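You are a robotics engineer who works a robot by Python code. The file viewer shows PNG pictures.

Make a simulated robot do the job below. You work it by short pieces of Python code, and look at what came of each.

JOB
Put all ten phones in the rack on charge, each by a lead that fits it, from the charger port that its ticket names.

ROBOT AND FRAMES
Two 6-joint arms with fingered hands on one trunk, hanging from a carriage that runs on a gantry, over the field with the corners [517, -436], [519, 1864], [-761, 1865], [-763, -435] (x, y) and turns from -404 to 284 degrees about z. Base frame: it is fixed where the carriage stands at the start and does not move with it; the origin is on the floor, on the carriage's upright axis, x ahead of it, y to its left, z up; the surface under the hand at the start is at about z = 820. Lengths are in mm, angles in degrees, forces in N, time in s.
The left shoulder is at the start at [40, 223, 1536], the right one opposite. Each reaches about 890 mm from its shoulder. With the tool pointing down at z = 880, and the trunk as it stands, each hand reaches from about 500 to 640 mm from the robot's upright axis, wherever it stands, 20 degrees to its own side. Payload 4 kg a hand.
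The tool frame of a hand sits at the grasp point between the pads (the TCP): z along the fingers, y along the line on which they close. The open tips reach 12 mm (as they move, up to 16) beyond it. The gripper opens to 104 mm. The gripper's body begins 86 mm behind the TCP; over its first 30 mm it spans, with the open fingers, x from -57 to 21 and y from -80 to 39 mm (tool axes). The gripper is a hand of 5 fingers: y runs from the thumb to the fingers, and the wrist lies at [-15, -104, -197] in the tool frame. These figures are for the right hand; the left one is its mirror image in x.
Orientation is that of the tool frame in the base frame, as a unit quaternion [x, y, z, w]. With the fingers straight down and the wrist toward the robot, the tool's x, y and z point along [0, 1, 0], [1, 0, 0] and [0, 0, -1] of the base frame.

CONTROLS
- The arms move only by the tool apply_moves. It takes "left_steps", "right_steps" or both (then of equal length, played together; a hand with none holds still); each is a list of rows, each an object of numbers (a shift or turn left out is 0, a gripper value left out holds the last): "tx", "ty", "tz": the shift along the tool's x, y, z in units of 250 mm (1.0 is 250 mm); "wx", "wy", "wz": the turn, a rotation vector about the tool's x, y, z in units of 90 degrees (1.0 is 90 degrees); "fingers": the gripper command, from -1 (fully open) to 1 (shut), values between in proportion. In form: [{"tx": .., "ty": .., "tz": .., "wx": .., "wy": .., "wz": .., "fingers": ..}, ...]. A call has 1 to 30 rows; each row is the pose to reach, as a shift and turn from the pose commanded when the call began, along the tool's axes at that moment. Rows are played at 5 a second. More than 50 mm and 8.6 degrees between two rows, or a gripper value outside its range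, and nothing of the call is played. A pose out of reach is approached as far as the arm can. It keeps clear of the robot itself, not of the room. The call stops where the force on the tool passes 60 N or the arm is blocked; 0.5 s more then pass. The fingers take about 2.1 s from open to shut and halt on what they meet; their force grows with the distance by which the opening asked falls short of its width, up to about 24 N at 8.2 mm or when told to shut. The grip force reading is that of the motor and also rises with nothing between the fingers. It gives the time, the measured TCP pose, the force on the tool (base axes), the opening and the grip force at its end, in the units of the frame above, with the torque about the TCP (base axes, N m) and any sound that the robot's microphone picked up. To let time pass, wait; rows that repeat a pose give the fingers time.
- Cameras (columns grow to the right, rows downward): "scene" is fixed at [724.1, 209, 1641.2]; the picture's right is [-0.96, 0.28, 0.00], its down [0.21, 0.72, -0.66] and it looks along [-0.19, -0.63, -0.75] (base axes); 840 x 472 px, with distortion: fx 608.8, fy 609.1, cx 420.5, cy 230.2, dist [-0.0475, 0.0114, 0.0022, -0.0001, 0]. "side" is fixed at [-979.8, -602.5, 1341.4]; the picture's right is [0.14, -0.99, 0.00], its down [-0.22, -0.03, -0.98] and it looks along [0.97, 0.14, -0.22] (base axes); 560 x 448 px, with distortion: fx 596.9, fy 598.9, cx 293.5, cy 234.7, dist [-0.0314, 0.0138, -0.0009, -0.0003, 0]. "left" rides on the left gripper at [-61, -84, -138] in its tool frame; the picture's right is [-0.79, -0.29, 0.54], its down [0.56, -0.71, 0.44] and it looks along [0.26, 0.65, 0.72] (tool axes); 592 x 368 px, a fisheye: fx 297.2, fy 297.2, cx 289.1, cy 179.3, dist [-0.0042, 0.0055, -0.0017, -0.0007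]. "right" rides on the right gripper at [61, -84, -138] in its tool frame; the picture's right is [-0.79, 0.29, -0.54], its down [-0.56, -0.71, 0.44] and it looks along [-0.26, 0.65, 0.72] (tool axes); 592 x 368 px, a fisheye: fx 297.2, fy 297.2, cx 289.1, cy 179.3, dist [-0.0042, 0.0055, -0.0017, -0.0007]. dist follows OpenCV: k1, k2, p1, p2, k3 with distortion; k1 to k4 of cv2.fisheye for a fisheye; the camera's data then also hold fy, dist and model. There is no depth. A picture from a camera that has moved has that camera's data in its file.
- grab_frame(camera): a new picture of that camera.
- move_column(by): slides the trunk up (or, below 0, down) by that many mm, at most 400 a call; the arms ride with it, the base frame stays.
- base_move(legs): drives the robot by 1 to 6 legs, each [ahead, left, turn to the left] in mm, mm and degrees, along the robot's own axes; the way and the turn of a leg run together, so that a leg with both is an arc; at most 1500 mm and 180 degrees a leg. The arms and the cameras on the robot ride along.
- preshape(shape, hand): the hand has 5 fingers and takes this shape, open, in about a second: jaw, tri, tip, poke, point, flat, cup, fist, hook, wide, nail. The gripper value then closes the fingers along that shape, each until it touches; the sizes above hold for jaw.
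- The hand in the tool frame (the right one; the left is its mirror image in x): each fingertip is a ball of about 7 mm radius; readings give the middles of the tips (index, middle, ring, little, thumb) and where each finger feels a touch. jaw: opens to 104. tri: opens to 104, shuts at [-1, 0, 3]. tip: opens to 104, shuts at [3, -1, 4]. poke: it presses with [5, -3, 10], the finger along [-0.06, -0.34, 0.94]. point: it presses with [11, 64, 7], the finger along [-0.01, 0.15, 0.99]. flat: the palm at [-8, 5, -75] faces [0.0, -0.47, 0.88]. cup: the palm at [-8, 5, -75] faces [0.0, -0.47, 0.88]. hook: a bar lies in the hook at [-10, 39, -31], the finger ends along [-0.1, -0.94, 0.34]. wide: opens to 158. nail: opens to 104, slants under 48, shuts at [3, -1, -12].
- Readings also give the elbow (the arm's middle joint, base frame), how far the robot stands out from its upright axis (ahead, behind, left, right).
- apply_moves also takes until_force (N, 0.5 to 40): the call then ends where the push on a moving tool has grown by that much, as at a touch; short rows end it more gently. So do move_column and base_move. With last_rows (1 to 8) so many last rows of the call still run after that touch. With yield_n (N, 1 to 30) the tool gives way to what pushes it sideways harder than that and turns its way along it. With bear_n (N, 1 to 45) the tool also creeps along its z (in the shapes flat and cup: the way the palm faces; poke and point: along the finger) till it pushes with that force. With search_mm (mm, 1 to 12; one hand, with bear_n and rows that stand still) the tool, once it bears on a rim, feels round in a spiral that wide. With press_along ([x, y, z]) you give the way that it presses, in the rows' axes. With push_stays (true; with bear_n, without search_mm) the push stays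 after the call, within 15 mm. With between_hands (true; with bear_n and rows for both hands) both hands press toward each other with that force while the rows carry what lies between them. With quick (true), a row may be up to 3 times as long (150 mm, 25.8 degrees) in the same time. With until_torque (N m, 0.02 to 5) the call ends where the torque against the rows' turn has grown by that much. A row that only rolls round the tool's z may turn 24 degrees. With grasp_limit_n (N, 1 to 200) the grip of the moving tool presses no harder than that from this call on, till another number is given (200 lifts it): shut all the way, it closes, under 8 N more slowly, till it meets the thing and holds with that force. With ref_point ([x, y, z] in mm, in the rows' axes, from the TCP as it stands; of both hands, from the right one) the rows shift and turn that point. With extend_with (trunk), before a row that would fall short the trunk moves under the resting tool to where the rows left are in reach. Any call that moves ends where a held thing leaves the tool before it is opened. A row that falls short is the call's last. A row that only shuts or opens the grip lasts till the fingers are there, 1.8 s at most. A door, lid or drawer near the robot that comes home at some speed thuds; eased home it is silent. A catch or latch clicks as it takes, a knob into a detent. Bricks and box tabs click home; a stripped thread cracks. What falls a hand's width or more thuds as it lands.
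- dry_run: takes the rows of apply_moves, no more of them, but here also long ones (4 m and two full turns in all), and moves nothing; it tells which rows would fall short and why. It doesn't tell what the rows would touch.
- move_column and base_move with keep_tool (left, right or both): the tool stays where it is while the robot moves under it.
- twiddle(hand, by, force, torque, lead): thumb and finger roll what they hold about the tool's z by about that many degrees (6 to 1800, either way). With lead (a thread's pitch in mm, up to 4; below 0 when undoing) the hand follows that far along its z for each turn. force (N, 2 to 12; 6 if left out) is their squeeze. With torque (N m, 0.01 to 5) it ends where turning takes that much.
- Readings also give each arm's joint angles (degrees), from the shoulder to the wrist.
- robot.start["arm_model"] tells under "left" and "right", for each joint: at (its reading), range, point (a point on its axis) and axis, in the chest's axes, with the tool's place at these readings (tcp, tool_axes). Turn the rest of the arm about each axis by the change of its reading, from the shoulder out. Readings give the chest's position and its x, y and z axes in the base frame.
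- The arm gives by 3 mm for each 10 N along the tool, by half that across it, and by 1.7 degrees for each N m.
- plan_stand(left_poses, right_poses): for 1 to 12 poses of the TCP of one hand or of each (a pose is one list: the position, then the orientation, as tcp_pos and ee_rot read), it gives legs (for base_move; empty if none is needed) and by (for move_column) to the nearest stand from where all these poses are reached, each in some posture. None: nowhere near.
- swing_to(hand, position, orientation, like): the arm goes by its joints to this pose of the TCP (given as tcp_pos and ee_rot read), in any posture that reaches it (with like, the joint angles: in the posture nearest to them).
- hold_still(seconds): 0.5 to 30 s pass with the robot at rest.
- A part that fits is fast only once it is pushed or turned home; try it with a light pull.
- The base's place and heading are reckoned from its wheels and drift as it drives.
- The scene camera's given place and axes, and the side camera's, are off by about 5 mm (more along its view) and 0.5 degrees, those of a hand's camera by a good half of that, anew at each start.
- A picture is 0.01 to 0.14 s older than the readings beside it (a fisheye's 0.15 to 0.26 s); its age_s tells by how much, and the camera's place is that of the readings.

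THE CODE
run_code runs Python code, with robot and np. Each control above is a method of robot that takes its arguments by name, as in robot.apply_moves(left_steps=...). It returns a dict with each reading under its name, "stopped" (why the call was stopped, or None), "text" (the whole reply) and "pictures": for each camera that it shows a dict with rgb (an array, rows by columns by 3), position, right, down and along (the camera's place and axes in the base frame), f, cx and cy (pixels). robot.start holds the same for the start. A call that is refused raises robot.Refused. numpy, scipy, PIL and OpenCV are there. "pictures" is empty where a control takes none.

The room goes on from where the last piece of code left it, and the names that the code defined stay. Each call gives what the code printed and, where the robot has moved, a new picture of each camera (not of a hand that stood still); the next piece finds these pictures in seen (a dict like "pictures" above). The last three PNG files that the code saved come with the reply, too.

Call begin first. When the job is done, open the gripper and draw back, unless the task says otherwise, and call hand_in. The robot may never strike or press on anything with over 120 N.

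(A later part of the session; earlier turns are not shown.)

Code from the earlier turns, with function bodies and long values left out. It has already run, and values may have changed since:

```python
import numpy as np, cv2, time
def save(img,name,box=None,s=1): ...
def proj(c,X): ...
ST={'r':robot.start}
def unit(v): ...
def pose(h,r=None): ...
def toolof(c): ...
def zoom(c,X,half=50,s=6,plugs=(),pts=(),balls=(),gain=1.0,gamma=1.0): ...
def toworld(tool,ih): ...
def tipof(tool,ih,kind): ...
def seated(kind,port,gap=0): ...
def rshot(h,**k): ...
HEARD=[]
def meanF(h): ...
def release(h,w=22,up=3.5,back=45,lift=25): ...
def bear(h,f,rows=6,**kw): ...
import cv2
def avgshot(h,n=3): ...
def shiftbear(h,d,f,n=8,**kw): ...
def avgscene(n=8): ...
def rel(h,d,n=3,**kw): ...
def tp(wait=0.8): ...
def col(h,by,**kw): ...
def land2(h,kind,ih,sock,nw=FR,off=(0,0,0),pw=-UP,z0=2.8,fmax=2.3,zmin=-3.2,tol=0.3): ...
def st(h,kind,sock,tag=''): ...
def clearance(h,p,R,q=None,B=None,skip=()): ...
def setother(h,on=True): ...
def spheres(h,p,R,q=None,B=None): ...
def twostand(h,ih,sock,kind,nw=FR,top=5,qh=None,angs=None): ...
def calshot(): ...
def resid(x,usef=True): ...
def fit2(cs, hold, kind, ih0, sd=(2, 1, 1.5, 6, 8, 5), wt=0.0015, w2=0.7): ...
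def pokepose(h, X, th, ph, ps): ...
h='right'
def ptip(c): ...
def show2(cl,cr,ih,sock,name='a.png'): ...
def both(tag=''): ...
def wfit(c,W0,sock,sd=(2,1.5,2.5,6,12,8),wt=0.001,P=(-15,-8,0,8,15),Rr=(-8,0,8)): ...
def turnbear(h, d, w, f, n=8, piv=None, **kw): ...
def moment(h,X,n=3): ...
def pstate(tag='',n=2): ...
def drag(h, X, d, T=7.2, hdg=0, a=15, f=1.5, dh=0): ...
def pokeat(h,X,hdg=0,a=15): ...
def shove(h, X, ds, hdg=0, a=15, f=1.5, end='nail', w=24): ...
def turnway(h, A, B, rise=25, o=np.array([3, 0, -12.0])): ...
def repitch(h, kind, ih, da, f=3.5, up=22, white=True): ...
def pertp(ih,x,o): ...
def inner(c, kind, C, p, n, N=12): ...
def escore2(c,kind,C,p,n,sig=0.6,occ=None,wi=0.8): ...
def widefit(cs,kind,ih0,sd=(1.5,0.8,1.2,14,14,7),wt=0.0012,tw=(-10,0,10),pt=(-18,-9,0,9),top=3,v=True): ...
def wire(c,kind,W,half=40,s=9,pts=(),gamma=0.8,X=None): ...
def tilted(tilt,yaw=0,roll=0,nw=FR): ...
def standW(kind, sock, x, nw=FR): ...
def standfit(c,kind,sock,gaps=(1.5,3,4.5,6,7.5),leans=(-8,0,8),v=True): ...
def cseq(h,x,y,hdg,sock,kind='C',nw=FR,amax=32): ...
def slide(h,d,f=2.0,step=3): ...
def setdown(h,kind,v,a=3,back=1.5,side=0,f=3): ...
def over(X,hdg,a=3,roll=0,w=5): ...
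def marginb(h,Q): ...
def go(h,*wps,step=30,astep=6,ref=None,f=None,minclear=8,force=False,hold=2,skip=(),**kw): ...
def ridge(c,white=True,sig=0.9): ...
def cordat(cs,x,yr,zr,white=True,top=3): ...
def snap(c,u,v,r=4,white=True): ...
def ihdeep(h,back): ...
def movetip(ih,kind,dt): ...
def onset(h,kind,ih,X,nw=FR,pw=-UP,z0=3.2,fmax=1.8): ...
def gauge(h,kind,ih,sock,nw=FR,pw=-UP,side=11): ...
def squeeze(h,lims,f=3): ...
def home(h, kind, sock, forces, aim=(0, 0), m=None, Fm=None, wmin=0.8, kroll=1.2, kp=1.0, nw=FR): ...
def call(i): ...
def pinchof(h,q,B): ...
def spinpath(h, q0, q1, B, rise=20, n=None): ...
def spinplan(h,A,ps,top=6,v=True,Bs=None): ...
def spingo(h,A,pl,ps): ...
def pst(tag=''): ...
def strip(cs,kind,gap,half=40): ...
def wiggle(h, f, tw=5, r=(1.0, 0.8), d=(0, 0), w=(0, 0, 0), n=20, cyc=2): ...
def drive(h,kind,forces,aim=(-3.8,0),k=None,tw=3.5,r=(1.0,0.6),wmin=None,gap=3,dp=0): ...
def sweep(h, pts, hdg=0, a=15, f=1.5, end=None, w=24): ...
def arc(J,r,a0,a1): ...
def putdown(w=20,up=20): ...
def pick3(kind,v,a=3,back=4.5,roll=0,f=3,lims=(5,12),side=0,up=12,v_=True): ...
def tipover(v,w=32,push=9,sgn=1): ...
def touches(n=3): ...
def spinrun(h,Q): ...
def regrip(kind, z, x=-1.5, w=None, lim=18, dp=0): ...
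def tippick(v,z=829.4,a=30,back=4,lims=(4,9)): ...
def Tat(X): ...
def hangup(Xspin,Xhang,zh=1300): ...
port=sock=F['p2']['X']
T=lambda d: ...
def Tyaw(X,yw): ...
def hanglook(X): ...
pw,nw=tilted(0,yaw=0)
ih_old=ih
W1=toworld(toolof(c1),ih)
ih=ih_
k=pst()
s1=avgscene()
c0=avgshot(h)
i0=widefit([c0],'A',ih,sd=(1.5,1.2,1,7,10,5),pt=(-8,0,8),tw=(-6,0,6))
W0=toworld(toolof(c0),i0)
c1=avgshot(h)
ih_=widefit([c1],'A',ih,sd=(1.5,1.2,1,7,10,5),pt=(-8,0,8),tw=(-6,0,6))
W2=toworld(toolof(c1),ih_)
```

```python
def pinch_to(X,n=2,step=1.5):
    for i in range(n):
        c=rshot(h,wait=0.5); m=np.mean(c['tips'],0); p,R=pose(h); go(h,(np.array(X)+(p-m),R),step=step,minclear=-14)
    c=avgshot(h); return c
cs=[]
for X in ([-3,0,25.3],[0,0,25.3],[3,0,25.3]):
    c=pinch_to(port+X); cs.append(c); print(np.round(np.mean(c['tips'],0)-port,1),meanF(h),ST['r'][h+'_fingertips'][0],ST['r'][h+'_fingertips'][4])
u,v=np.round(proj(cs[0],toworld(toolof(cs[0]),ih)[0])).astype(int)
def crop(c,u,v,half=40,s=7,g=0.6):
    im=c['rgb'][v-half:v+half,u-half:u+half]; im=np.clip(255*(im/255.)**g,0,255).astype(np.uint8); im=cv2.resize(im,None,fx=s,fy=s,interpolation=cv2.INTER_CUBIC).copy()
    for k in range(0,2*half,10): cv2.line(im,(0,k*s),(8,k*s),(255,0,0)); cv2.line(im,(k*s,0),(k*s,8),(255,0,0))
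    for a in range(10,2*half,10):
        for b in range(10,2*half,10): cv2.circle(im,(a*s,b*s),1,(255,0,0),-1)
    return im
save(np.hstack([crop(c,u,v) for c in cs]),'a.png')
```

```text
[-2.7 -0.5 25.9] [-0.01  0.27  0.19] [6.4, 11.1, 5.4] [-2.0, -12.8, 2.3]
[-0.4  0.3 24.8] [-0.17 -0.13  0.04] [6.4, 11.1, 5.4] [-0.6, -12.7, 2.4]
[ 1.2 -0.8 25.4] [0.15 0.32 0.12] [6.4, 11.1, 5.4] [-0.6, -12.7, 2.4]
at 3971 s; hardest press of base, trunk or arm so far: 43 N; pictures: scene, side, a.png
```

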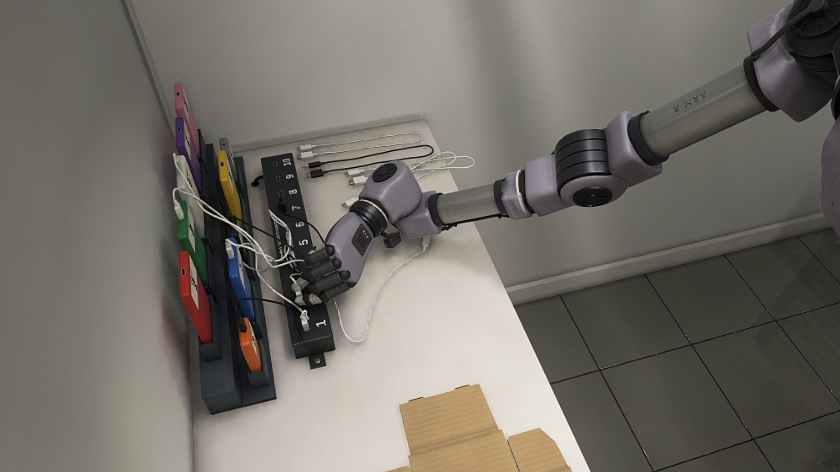

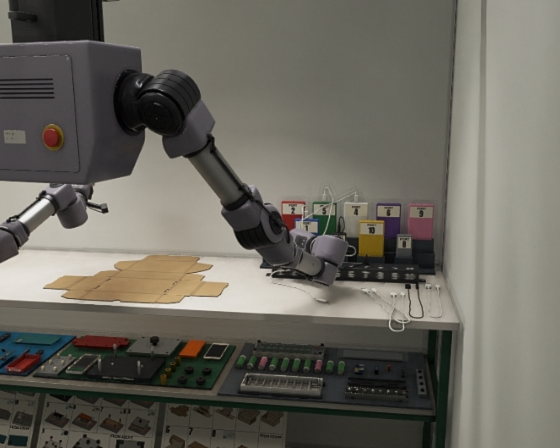

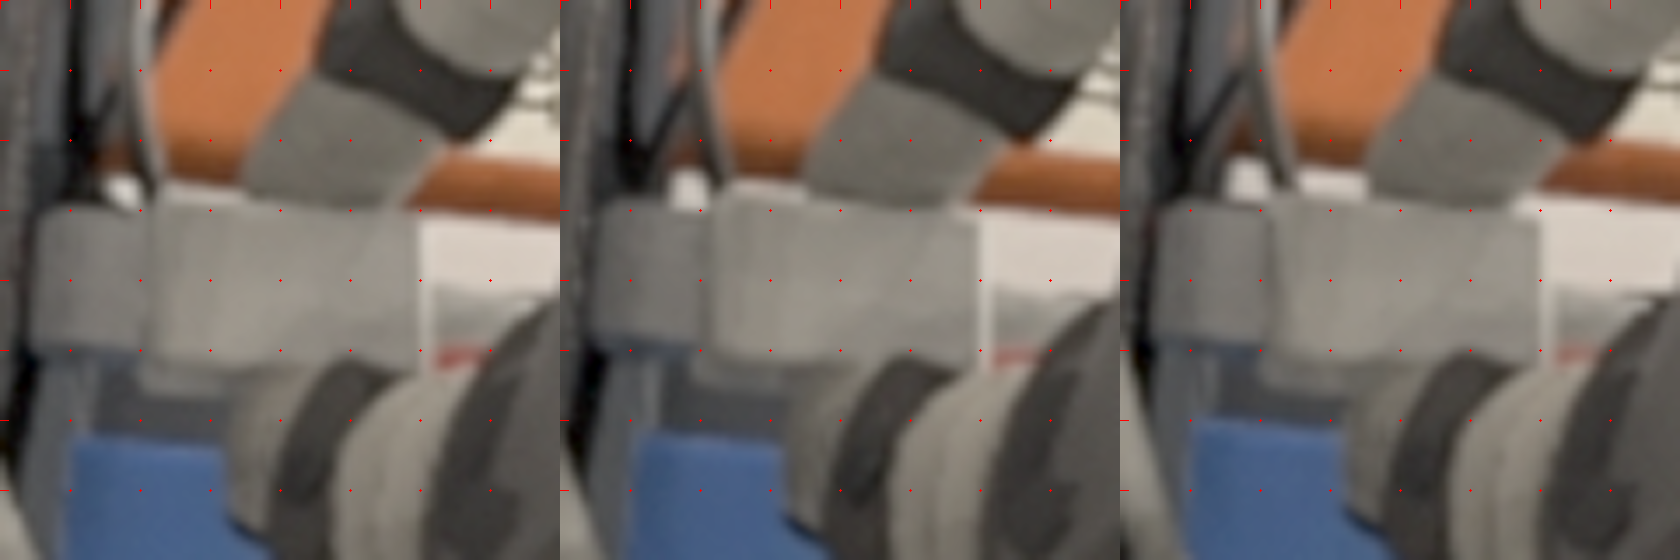

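```python
def pz(f=2.0,n=6):
    bear(h,f,n); k=pst('pz'); return k
c=pinch_to(port+[-8,0,27.5],n=1); c=pinch_to(port+[-8,0,25.0],n=1); print(np.round(np.mean(c['tips'],0)-port,1),meanF(h))
k0=pz(2.0)
shiftbear(h,(7.5,0),0.99+0.01,n=12); k1=pst('slid')
save(np.hstack([crop(c,u,v) for c in (k0,k1)]),'a.png')
```

```text
[-8.4  0.3 25.1] [ 0.13 -0.14 -0.23]
pz pinch [-8.   0.5 23. ] F [-0.2  0.3  2.4] yaw -4.2 roll -0.0 pitch 22 w 8.4 n 4
slid pinch [-1.4  0.  23.1] F [-0.3  0.2  0.2] yaw -2.7 roll 1.5 pitch 22 w 9.8 n 4
at 3982 s; hardest press of base, trunk or arm so far: 43 N; pictures: scene, side, a.png
```

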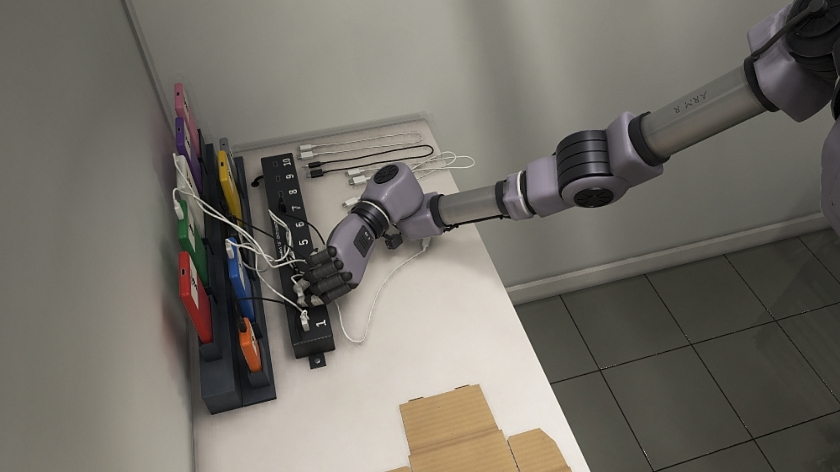

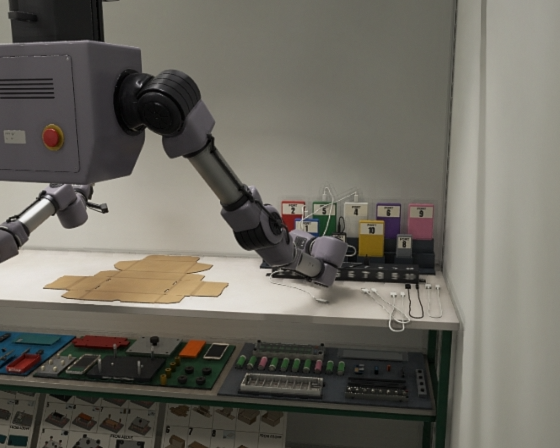

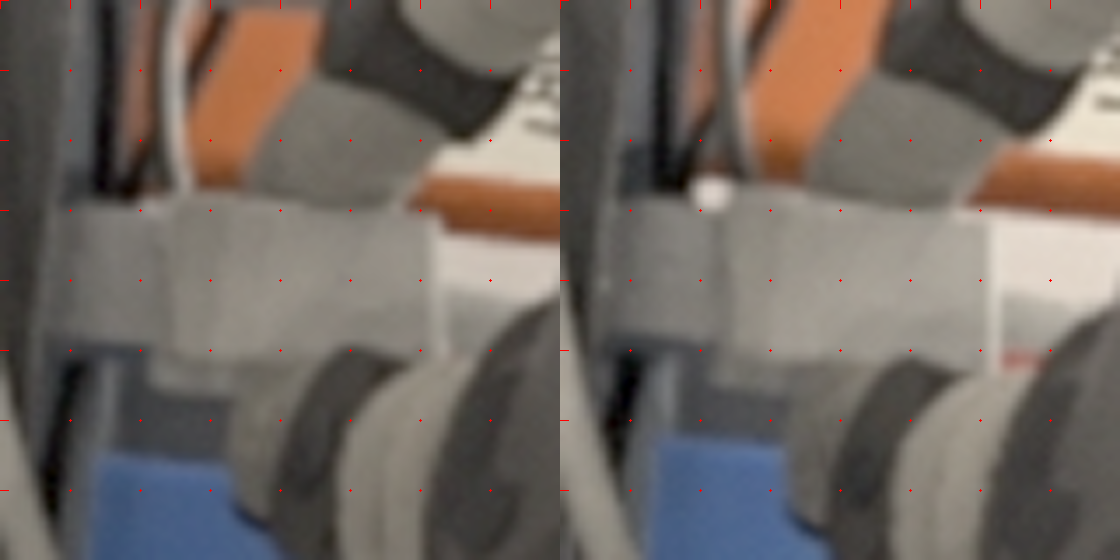

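```python
k2=pz(2.0); c0=avgshot(h)
i0=widefit([c0],'A',ih_old,sd=(2,1.5,1.2,7,18,5),pt=(-30,-20,-10,0),tw=(-6,0,6)); W0=toworld(toolof(c0),i0); print(np.round(tipof(toolof(c0),i0,'A')-port,1),np.round(W0[1],2),np.round(W0[2],2))
s1=avgscene(); save(np.hstack([wire(c0,'A',W0,40,11,[port],0.55),zoom(s1,port+[0,0,15],22,20,[('A',*W0)],pts=[port],gamma=0.6)]),'a.png')
```

```text
pz pinch [-0.   0.  22.4] F [-0.   0.4  2.5] yaw -1.3 roll -1.3 pitch 22 w 7.7 n 4
 wide [(0.203, [1.1, -0.6, 0.6, -5.3, -15.7, 3.6]), (0.197, [0.9, -0.2, 0.7, -4.2, -15.7, 2.3]), (0.188, [1.9, -0.2, 0.1, -1.4, -30.0, 8.9]), (0.16, [1.2, -0.5, 0.2, -3.7, -2.0, -4.0])]
[-3.6 -1.  -3.2] [-0.13 -0.06 -0.99] [-0.99 -0.1   0.14]
at 3986 s; hardest press of base, trunk or arm so far: 43 N; pictures: scene, side, a.png
```

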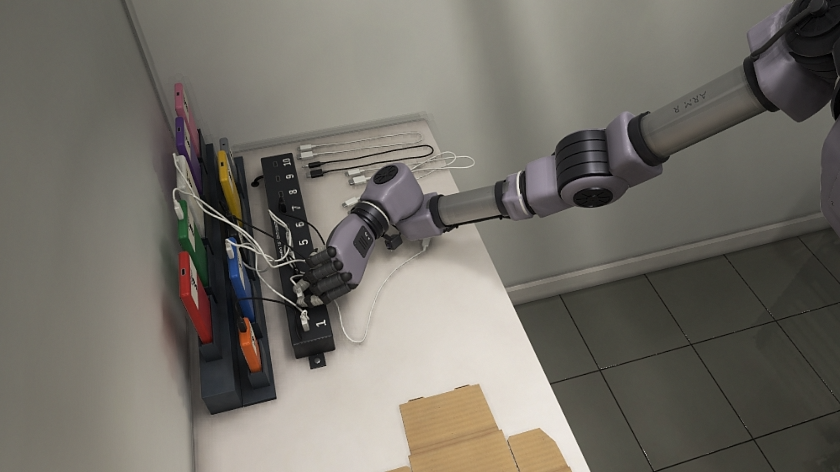

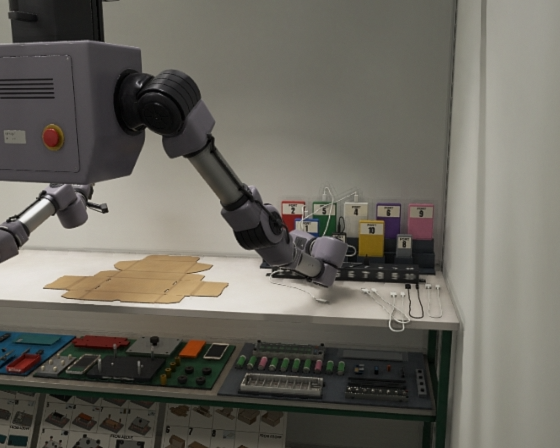

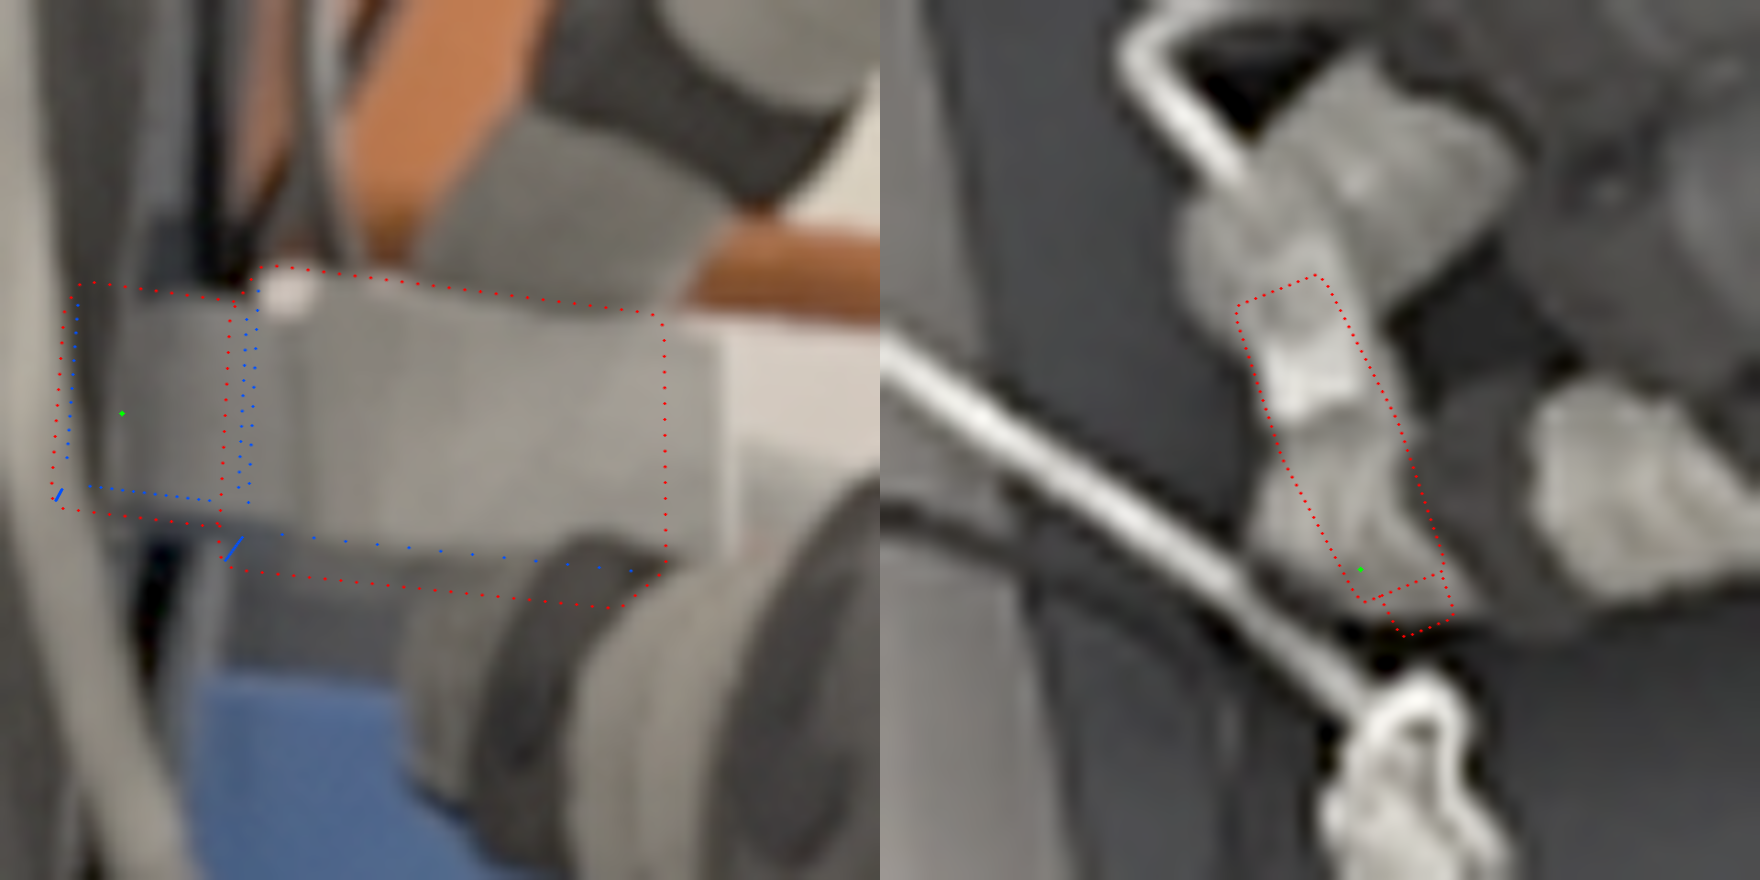

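```python
ray=unit((port-c0['position'])*[1,1,0]); print(ray)
ks=[k2]
for i in range(3):
    shiftbear(h,ray[:2]*1.5,1.0,n=8); k=pz(2.2); ks.append(k)
    if k['m'][2]<21.3: break
save(np.hstack([crop(c,u,v,s=5) for c in ks]),'a.png')
```

```text
[0.9  0.43 0.  ]
pz pinch [ 0.9 -0.  21.9] F [0.1 0.3 1.8] yaw 1.0 roll 0.6 pitch 22 w 7.6 n 4
pz pinch [ 2.1  0.7 20.6] F [0.4 0.2 2. ] yaw -0.6 roll 0.2 pitch 22 w 8.3 n 4
at 3994 s; hardest press of base, trunk or arm so far: 43 N; pictures: scene, right, side, a.png
```

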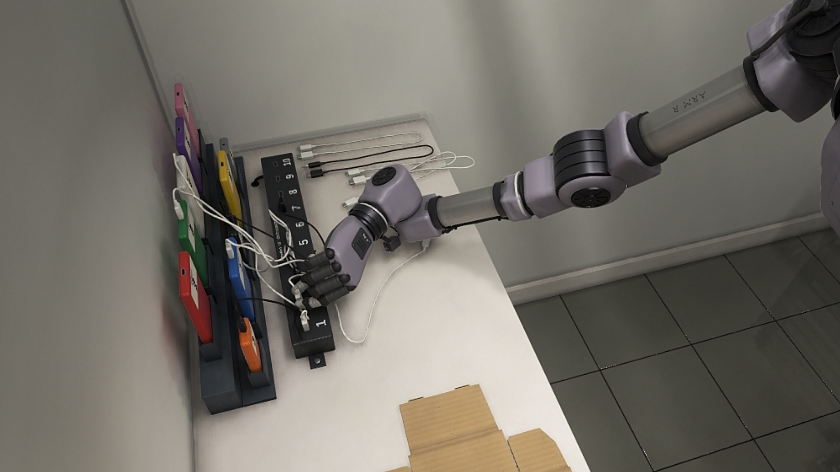

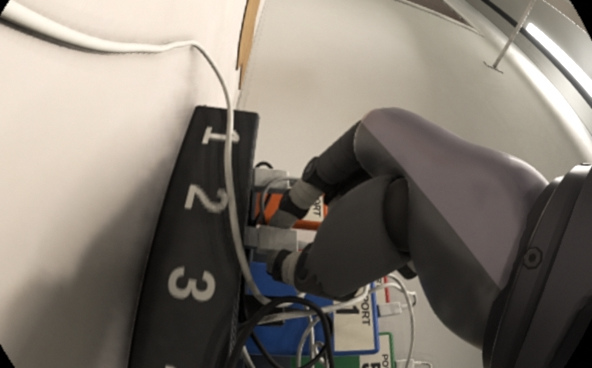

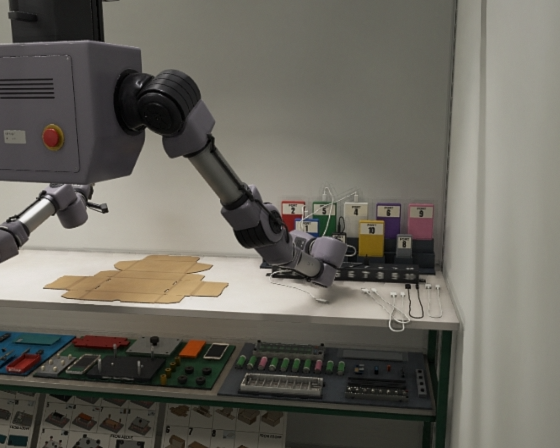

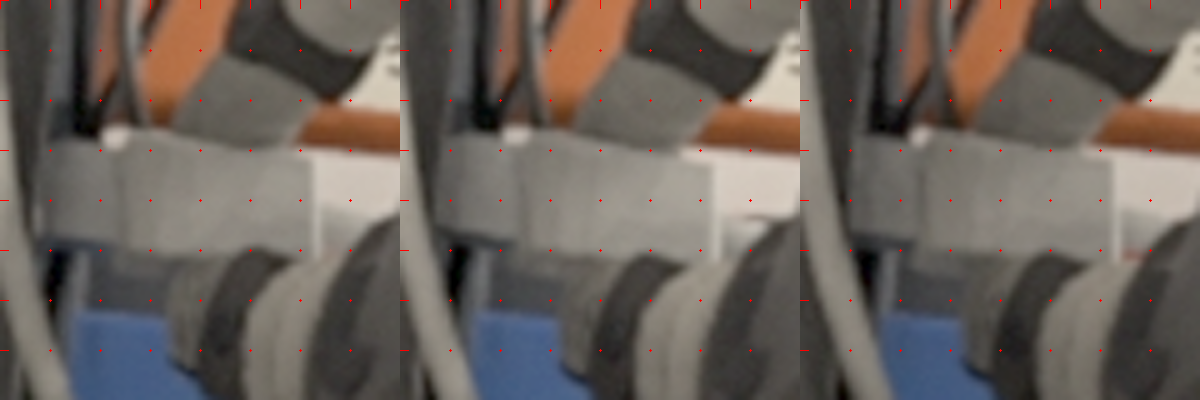

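```python
turnbear(h,(-2.0,-0.3),(0,0,0),3.0,n=8); k=pst('up'); ks=[k]
for f_ in (4,5.5):
    d=np.clip((np.array([-0.8,0])-k['m'][:2])*0.8,-1.5,1.5)
    wiggle(h,f_,3,(0.9,0.6),d,n=14); k=pst(str(f_)); ks.append(k)
    if k['Fm'][2]<f_-2: break
strip(ks,'A',5)
```

```text
up pinch [-0.   1.3 20. ] F [1.  1.4 3.1] yaw -0.3 roll -0.6 pitch 22 w 8.8 n 4
4 pinch [-0.3  0.4 19. ] F [1.  0.3 3.9] yaw -0.1 roll -0.6 pitch 22 w 9.3 n 4
5.5 pinch [ 0.   1.9 17.7] F [0.5 2.6 5.3] yaw 0.7 roll -7.3 pitch 22 w 8.5 n 3
at 4005 s; hardest press of base, trunk or arm so far: 43 N; pictures: scene, right, side, a.png
```

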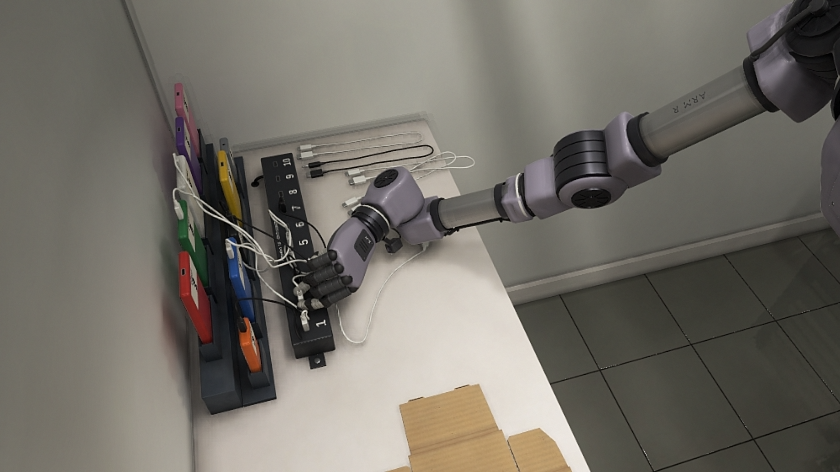

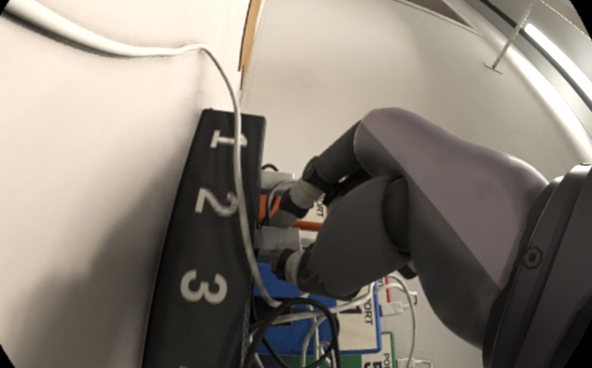

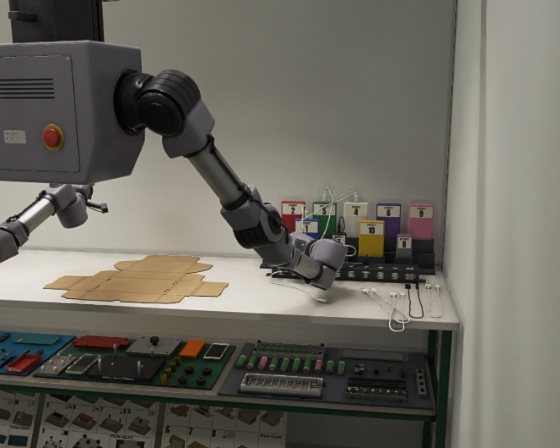

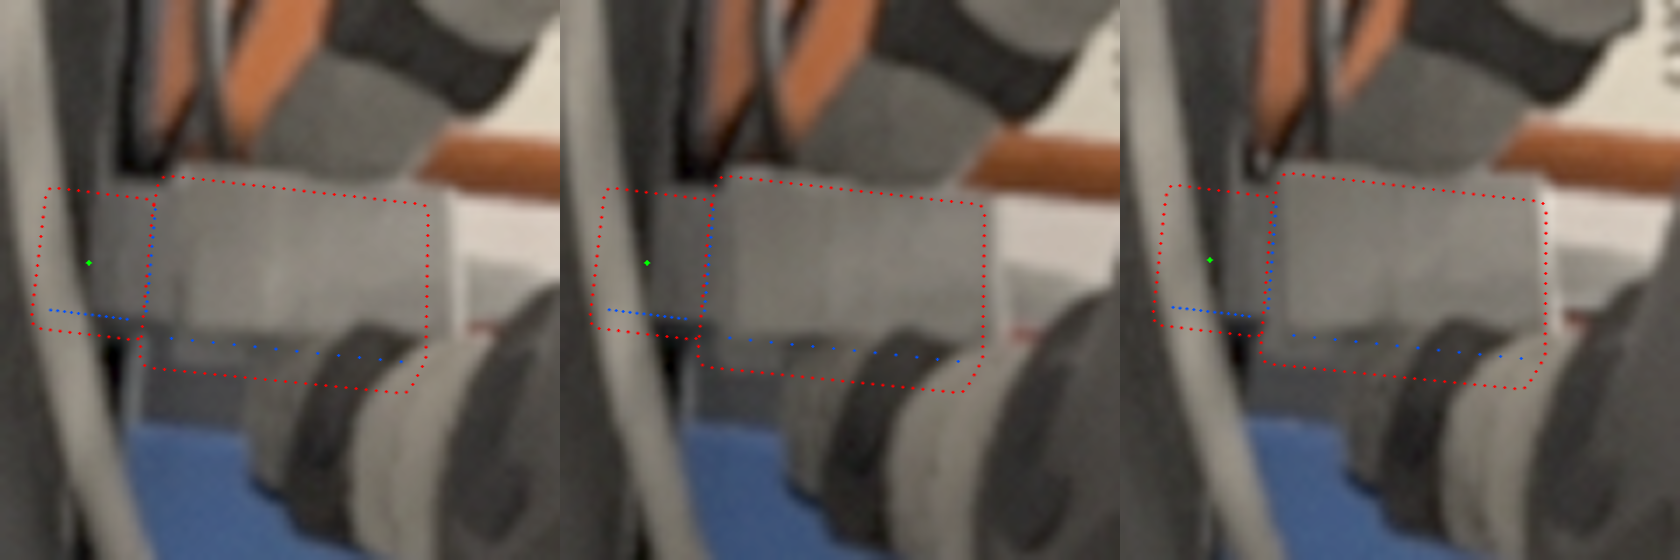

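```python
print(ST['r'].get(h+'_touch'))
turnbear(h,(0,-1.2),(0,0,0),3,n=6); k=pst('a'); print(ST['r'].get(h+'_touch'))
k2=regrip('A',23.5,x=-0.5,w=19,lim=18,dp=8)
strip([k,k2],'A',5)
```

```text
[[4.7, 7.6, 4.8], None, None, None, [-2.6, -7.2, 2.9]]
a pinch [-0.4  1.5 18.3] F [0.7 3.4 2.4] yaw 0.6 roll -7.2 pitch 22 w 8.6 n 4
[[4.6, 7.8, 3.8], None, None, None, [-1.1, -7.8, 3.2]]
regrip pinch [-0.2  0.3 23.6] F [0.  1.7 0.1] yaw 1.7 roll -0.0 pitch 30 w 10.9 n 4
[[5.2, 8.5, 3.8], None, None, None, [0.5, -8.1, 2.7]]
at 4018 s; hardest press of base, trunk or arm so far: 43 N; pictures: scene, right, side, a.png
```

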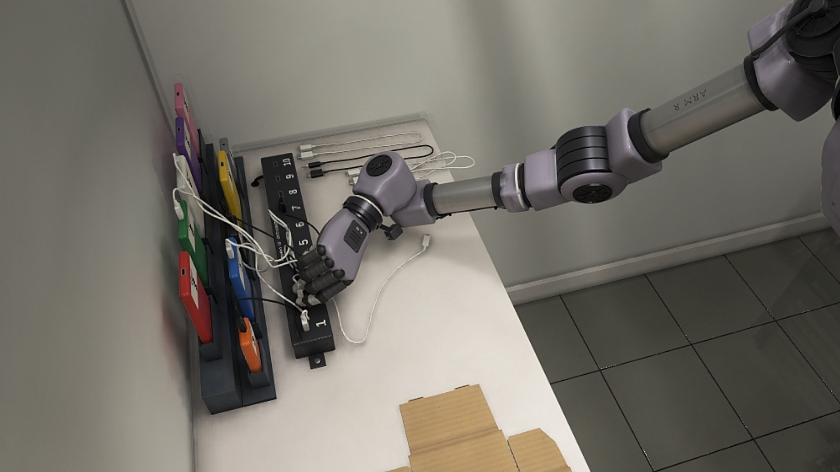

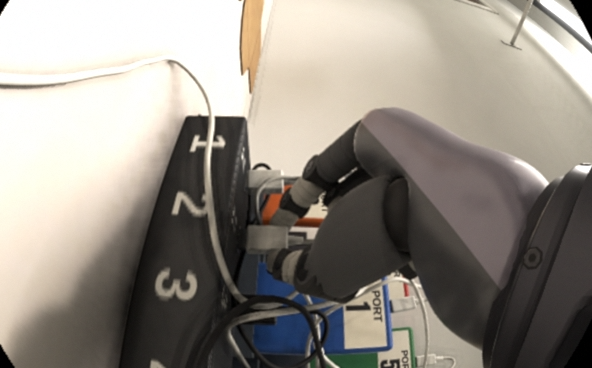

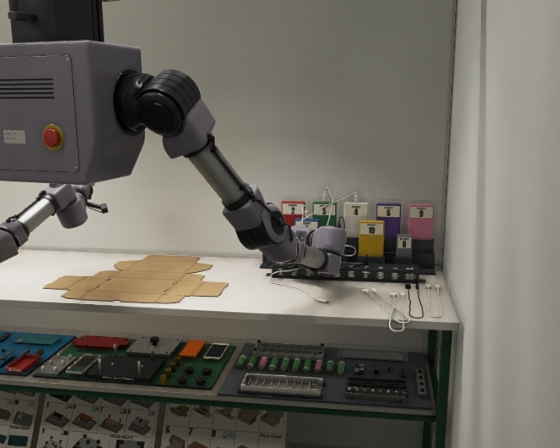

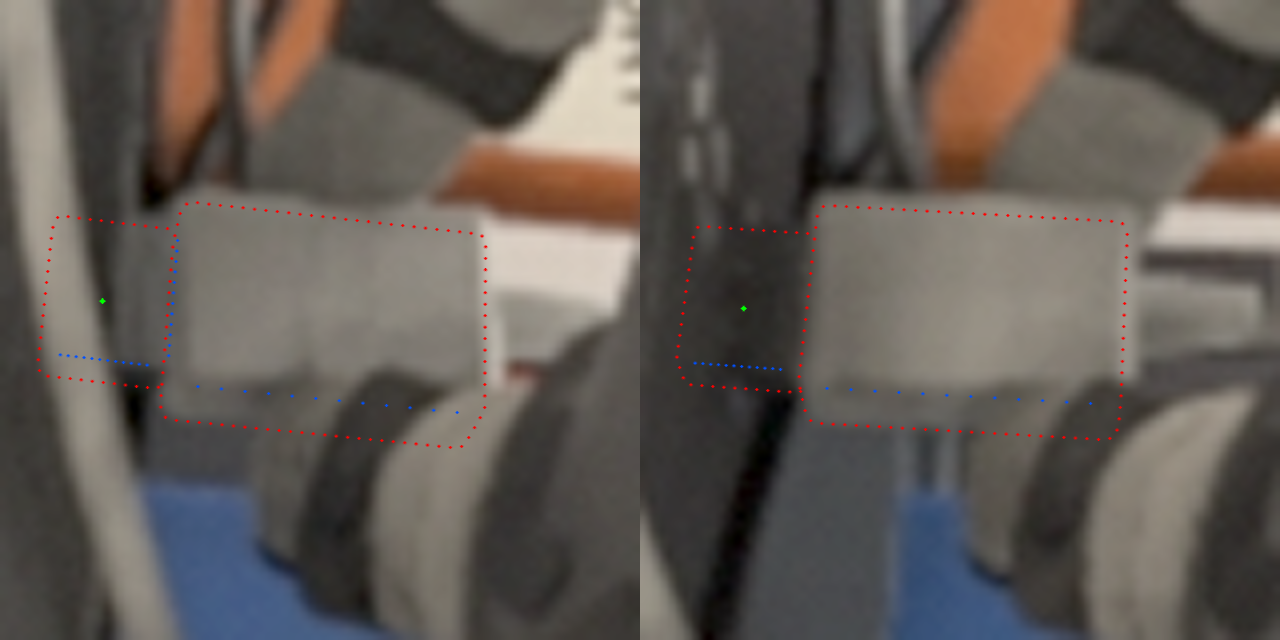

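```python
ok=drive(h,'A',(6,8,10),aim=(-0.5,1.0),k=k2,tw=3,r=(0.8,0.6),gap=2); print(ok,HEARD[-2:],ST['r'][h+'_grip_force'] if h+'_grip_force' in ST['r'] else '')
```

```text
6 pinch [ 0.5  0.5 22.3] F [0.2 0.8 6.5] yaw -0.1 roll 0.0 pitch 30 w 10.2 n 4
8 pinch [-0.3 -0.8 21.1] F [ 0.5 -0.8  7.9] yaw 0.7 roll 4.1 pitch 30 w 10.2 n 3
10 pinch [-0.3  0.5 18.8] F [ 0.5 -0.3  9.3] yaw 0.4 roll 4.0 pitch 30 w 10.2 n 4
False [(3558.6, 'heard: snap'), (3739.3, 'heard: snap')] 18.7
at 4031 s; hardest press of base, trunk or arm so far: 43 N; pictures: scene, right, side, a.png
```

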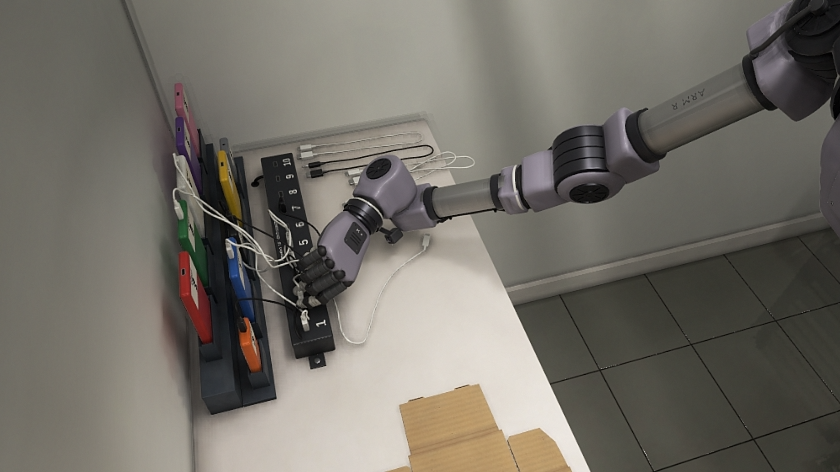

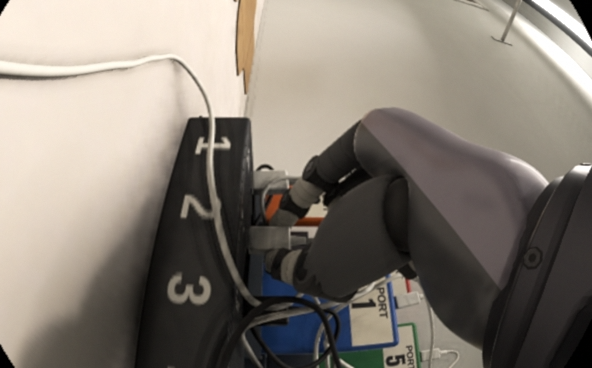

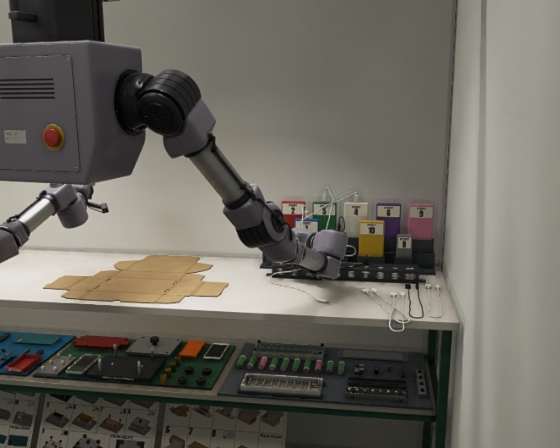

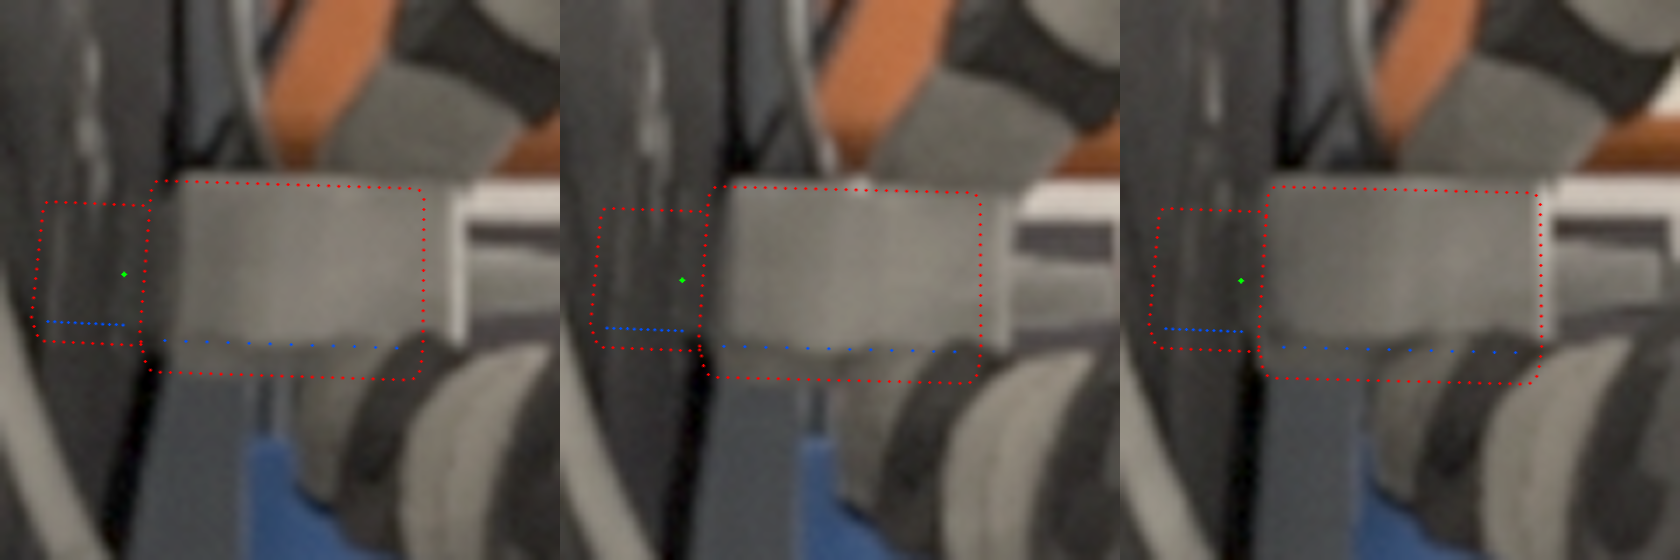

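```python
ok=drive(h,'A',(12,14,16),aim=(-0.5,0.6),tw=3,r=(0.8,0.6),gap=0); print(ok,HEARD[-2:])
```

```text
go pinch [-0.3  0.5 18.8] F [ 0.4 -0.6  9.2] yaw 0.4 roll 4.0 pitch 30 w 10.2 n 4
>> heard: snap t 4035.1
12 pinch [ 0.2  1.  15. ] F [ 0.3  0.7 11.9] yaw -7.5 roll -11.5 pitch 29 w 9.4 n 4
True [(3739.3, 'heard: snap'), (4035.1, 'heard: snap')]
at 4036 s; hardest press of base, trunk or arm so far: 43 N; pictures: scene, right, side, a.png
```

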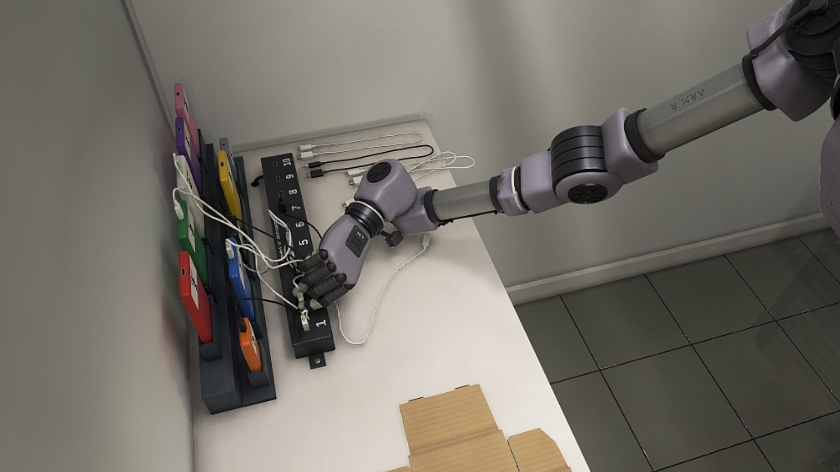

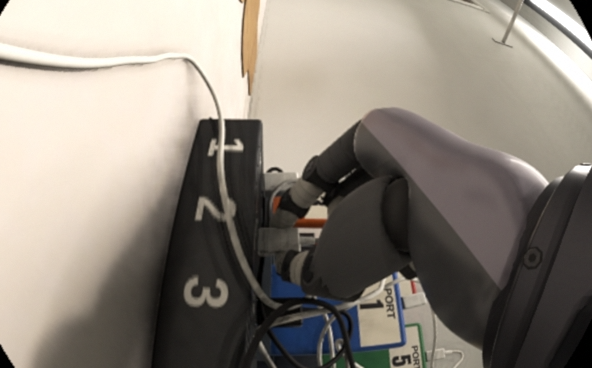

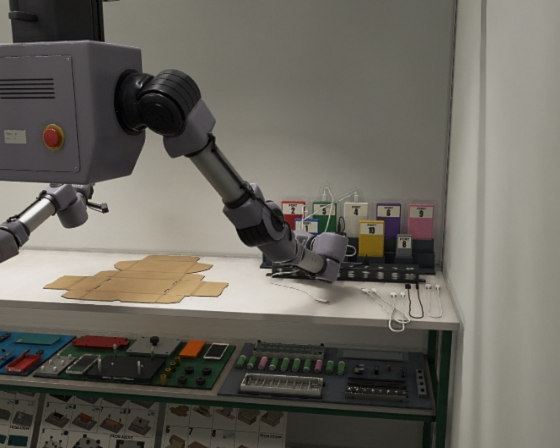

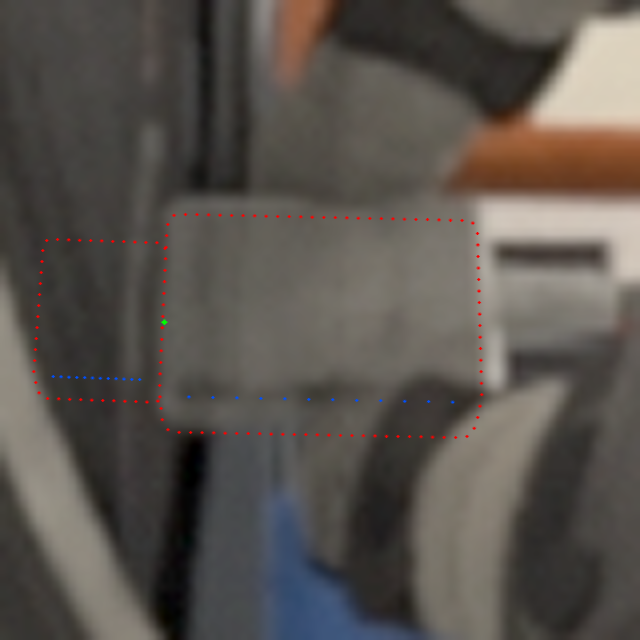

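```python
turnbear(h,(0.5,0),(0,0,0),1.5); release(h,w=20,up=2.5,back=60,lift=35); c=rshot(h)
p,R=pose(h); go(h,(p+[-40,0,50],R),step=10,minclear=-10); s1=avgscene(); c2=rshot(h)
save(np.hstack([zoom(s1,np.array([620,-400,830.]),110,4,gamma=0.9),wire(c,'A',seated('A',sock,0)[1:],110,4,[port],0.6)]),'a.png'); print(HEARD[-2:])
```

```text
r w 19.6 g 0.1 F [0.67, -0.19, -0.04] I [7.1, 16.1, 4.3] T [0.3, -18.7, 3.0] touch None [] 
[(3739.3, 'heard: snap'), (4035.1, 'heard: snap')]
at 4048 s; hardest press of base, trunk or arm so far: 43 N; pictures: scene, right, side, a.png
```

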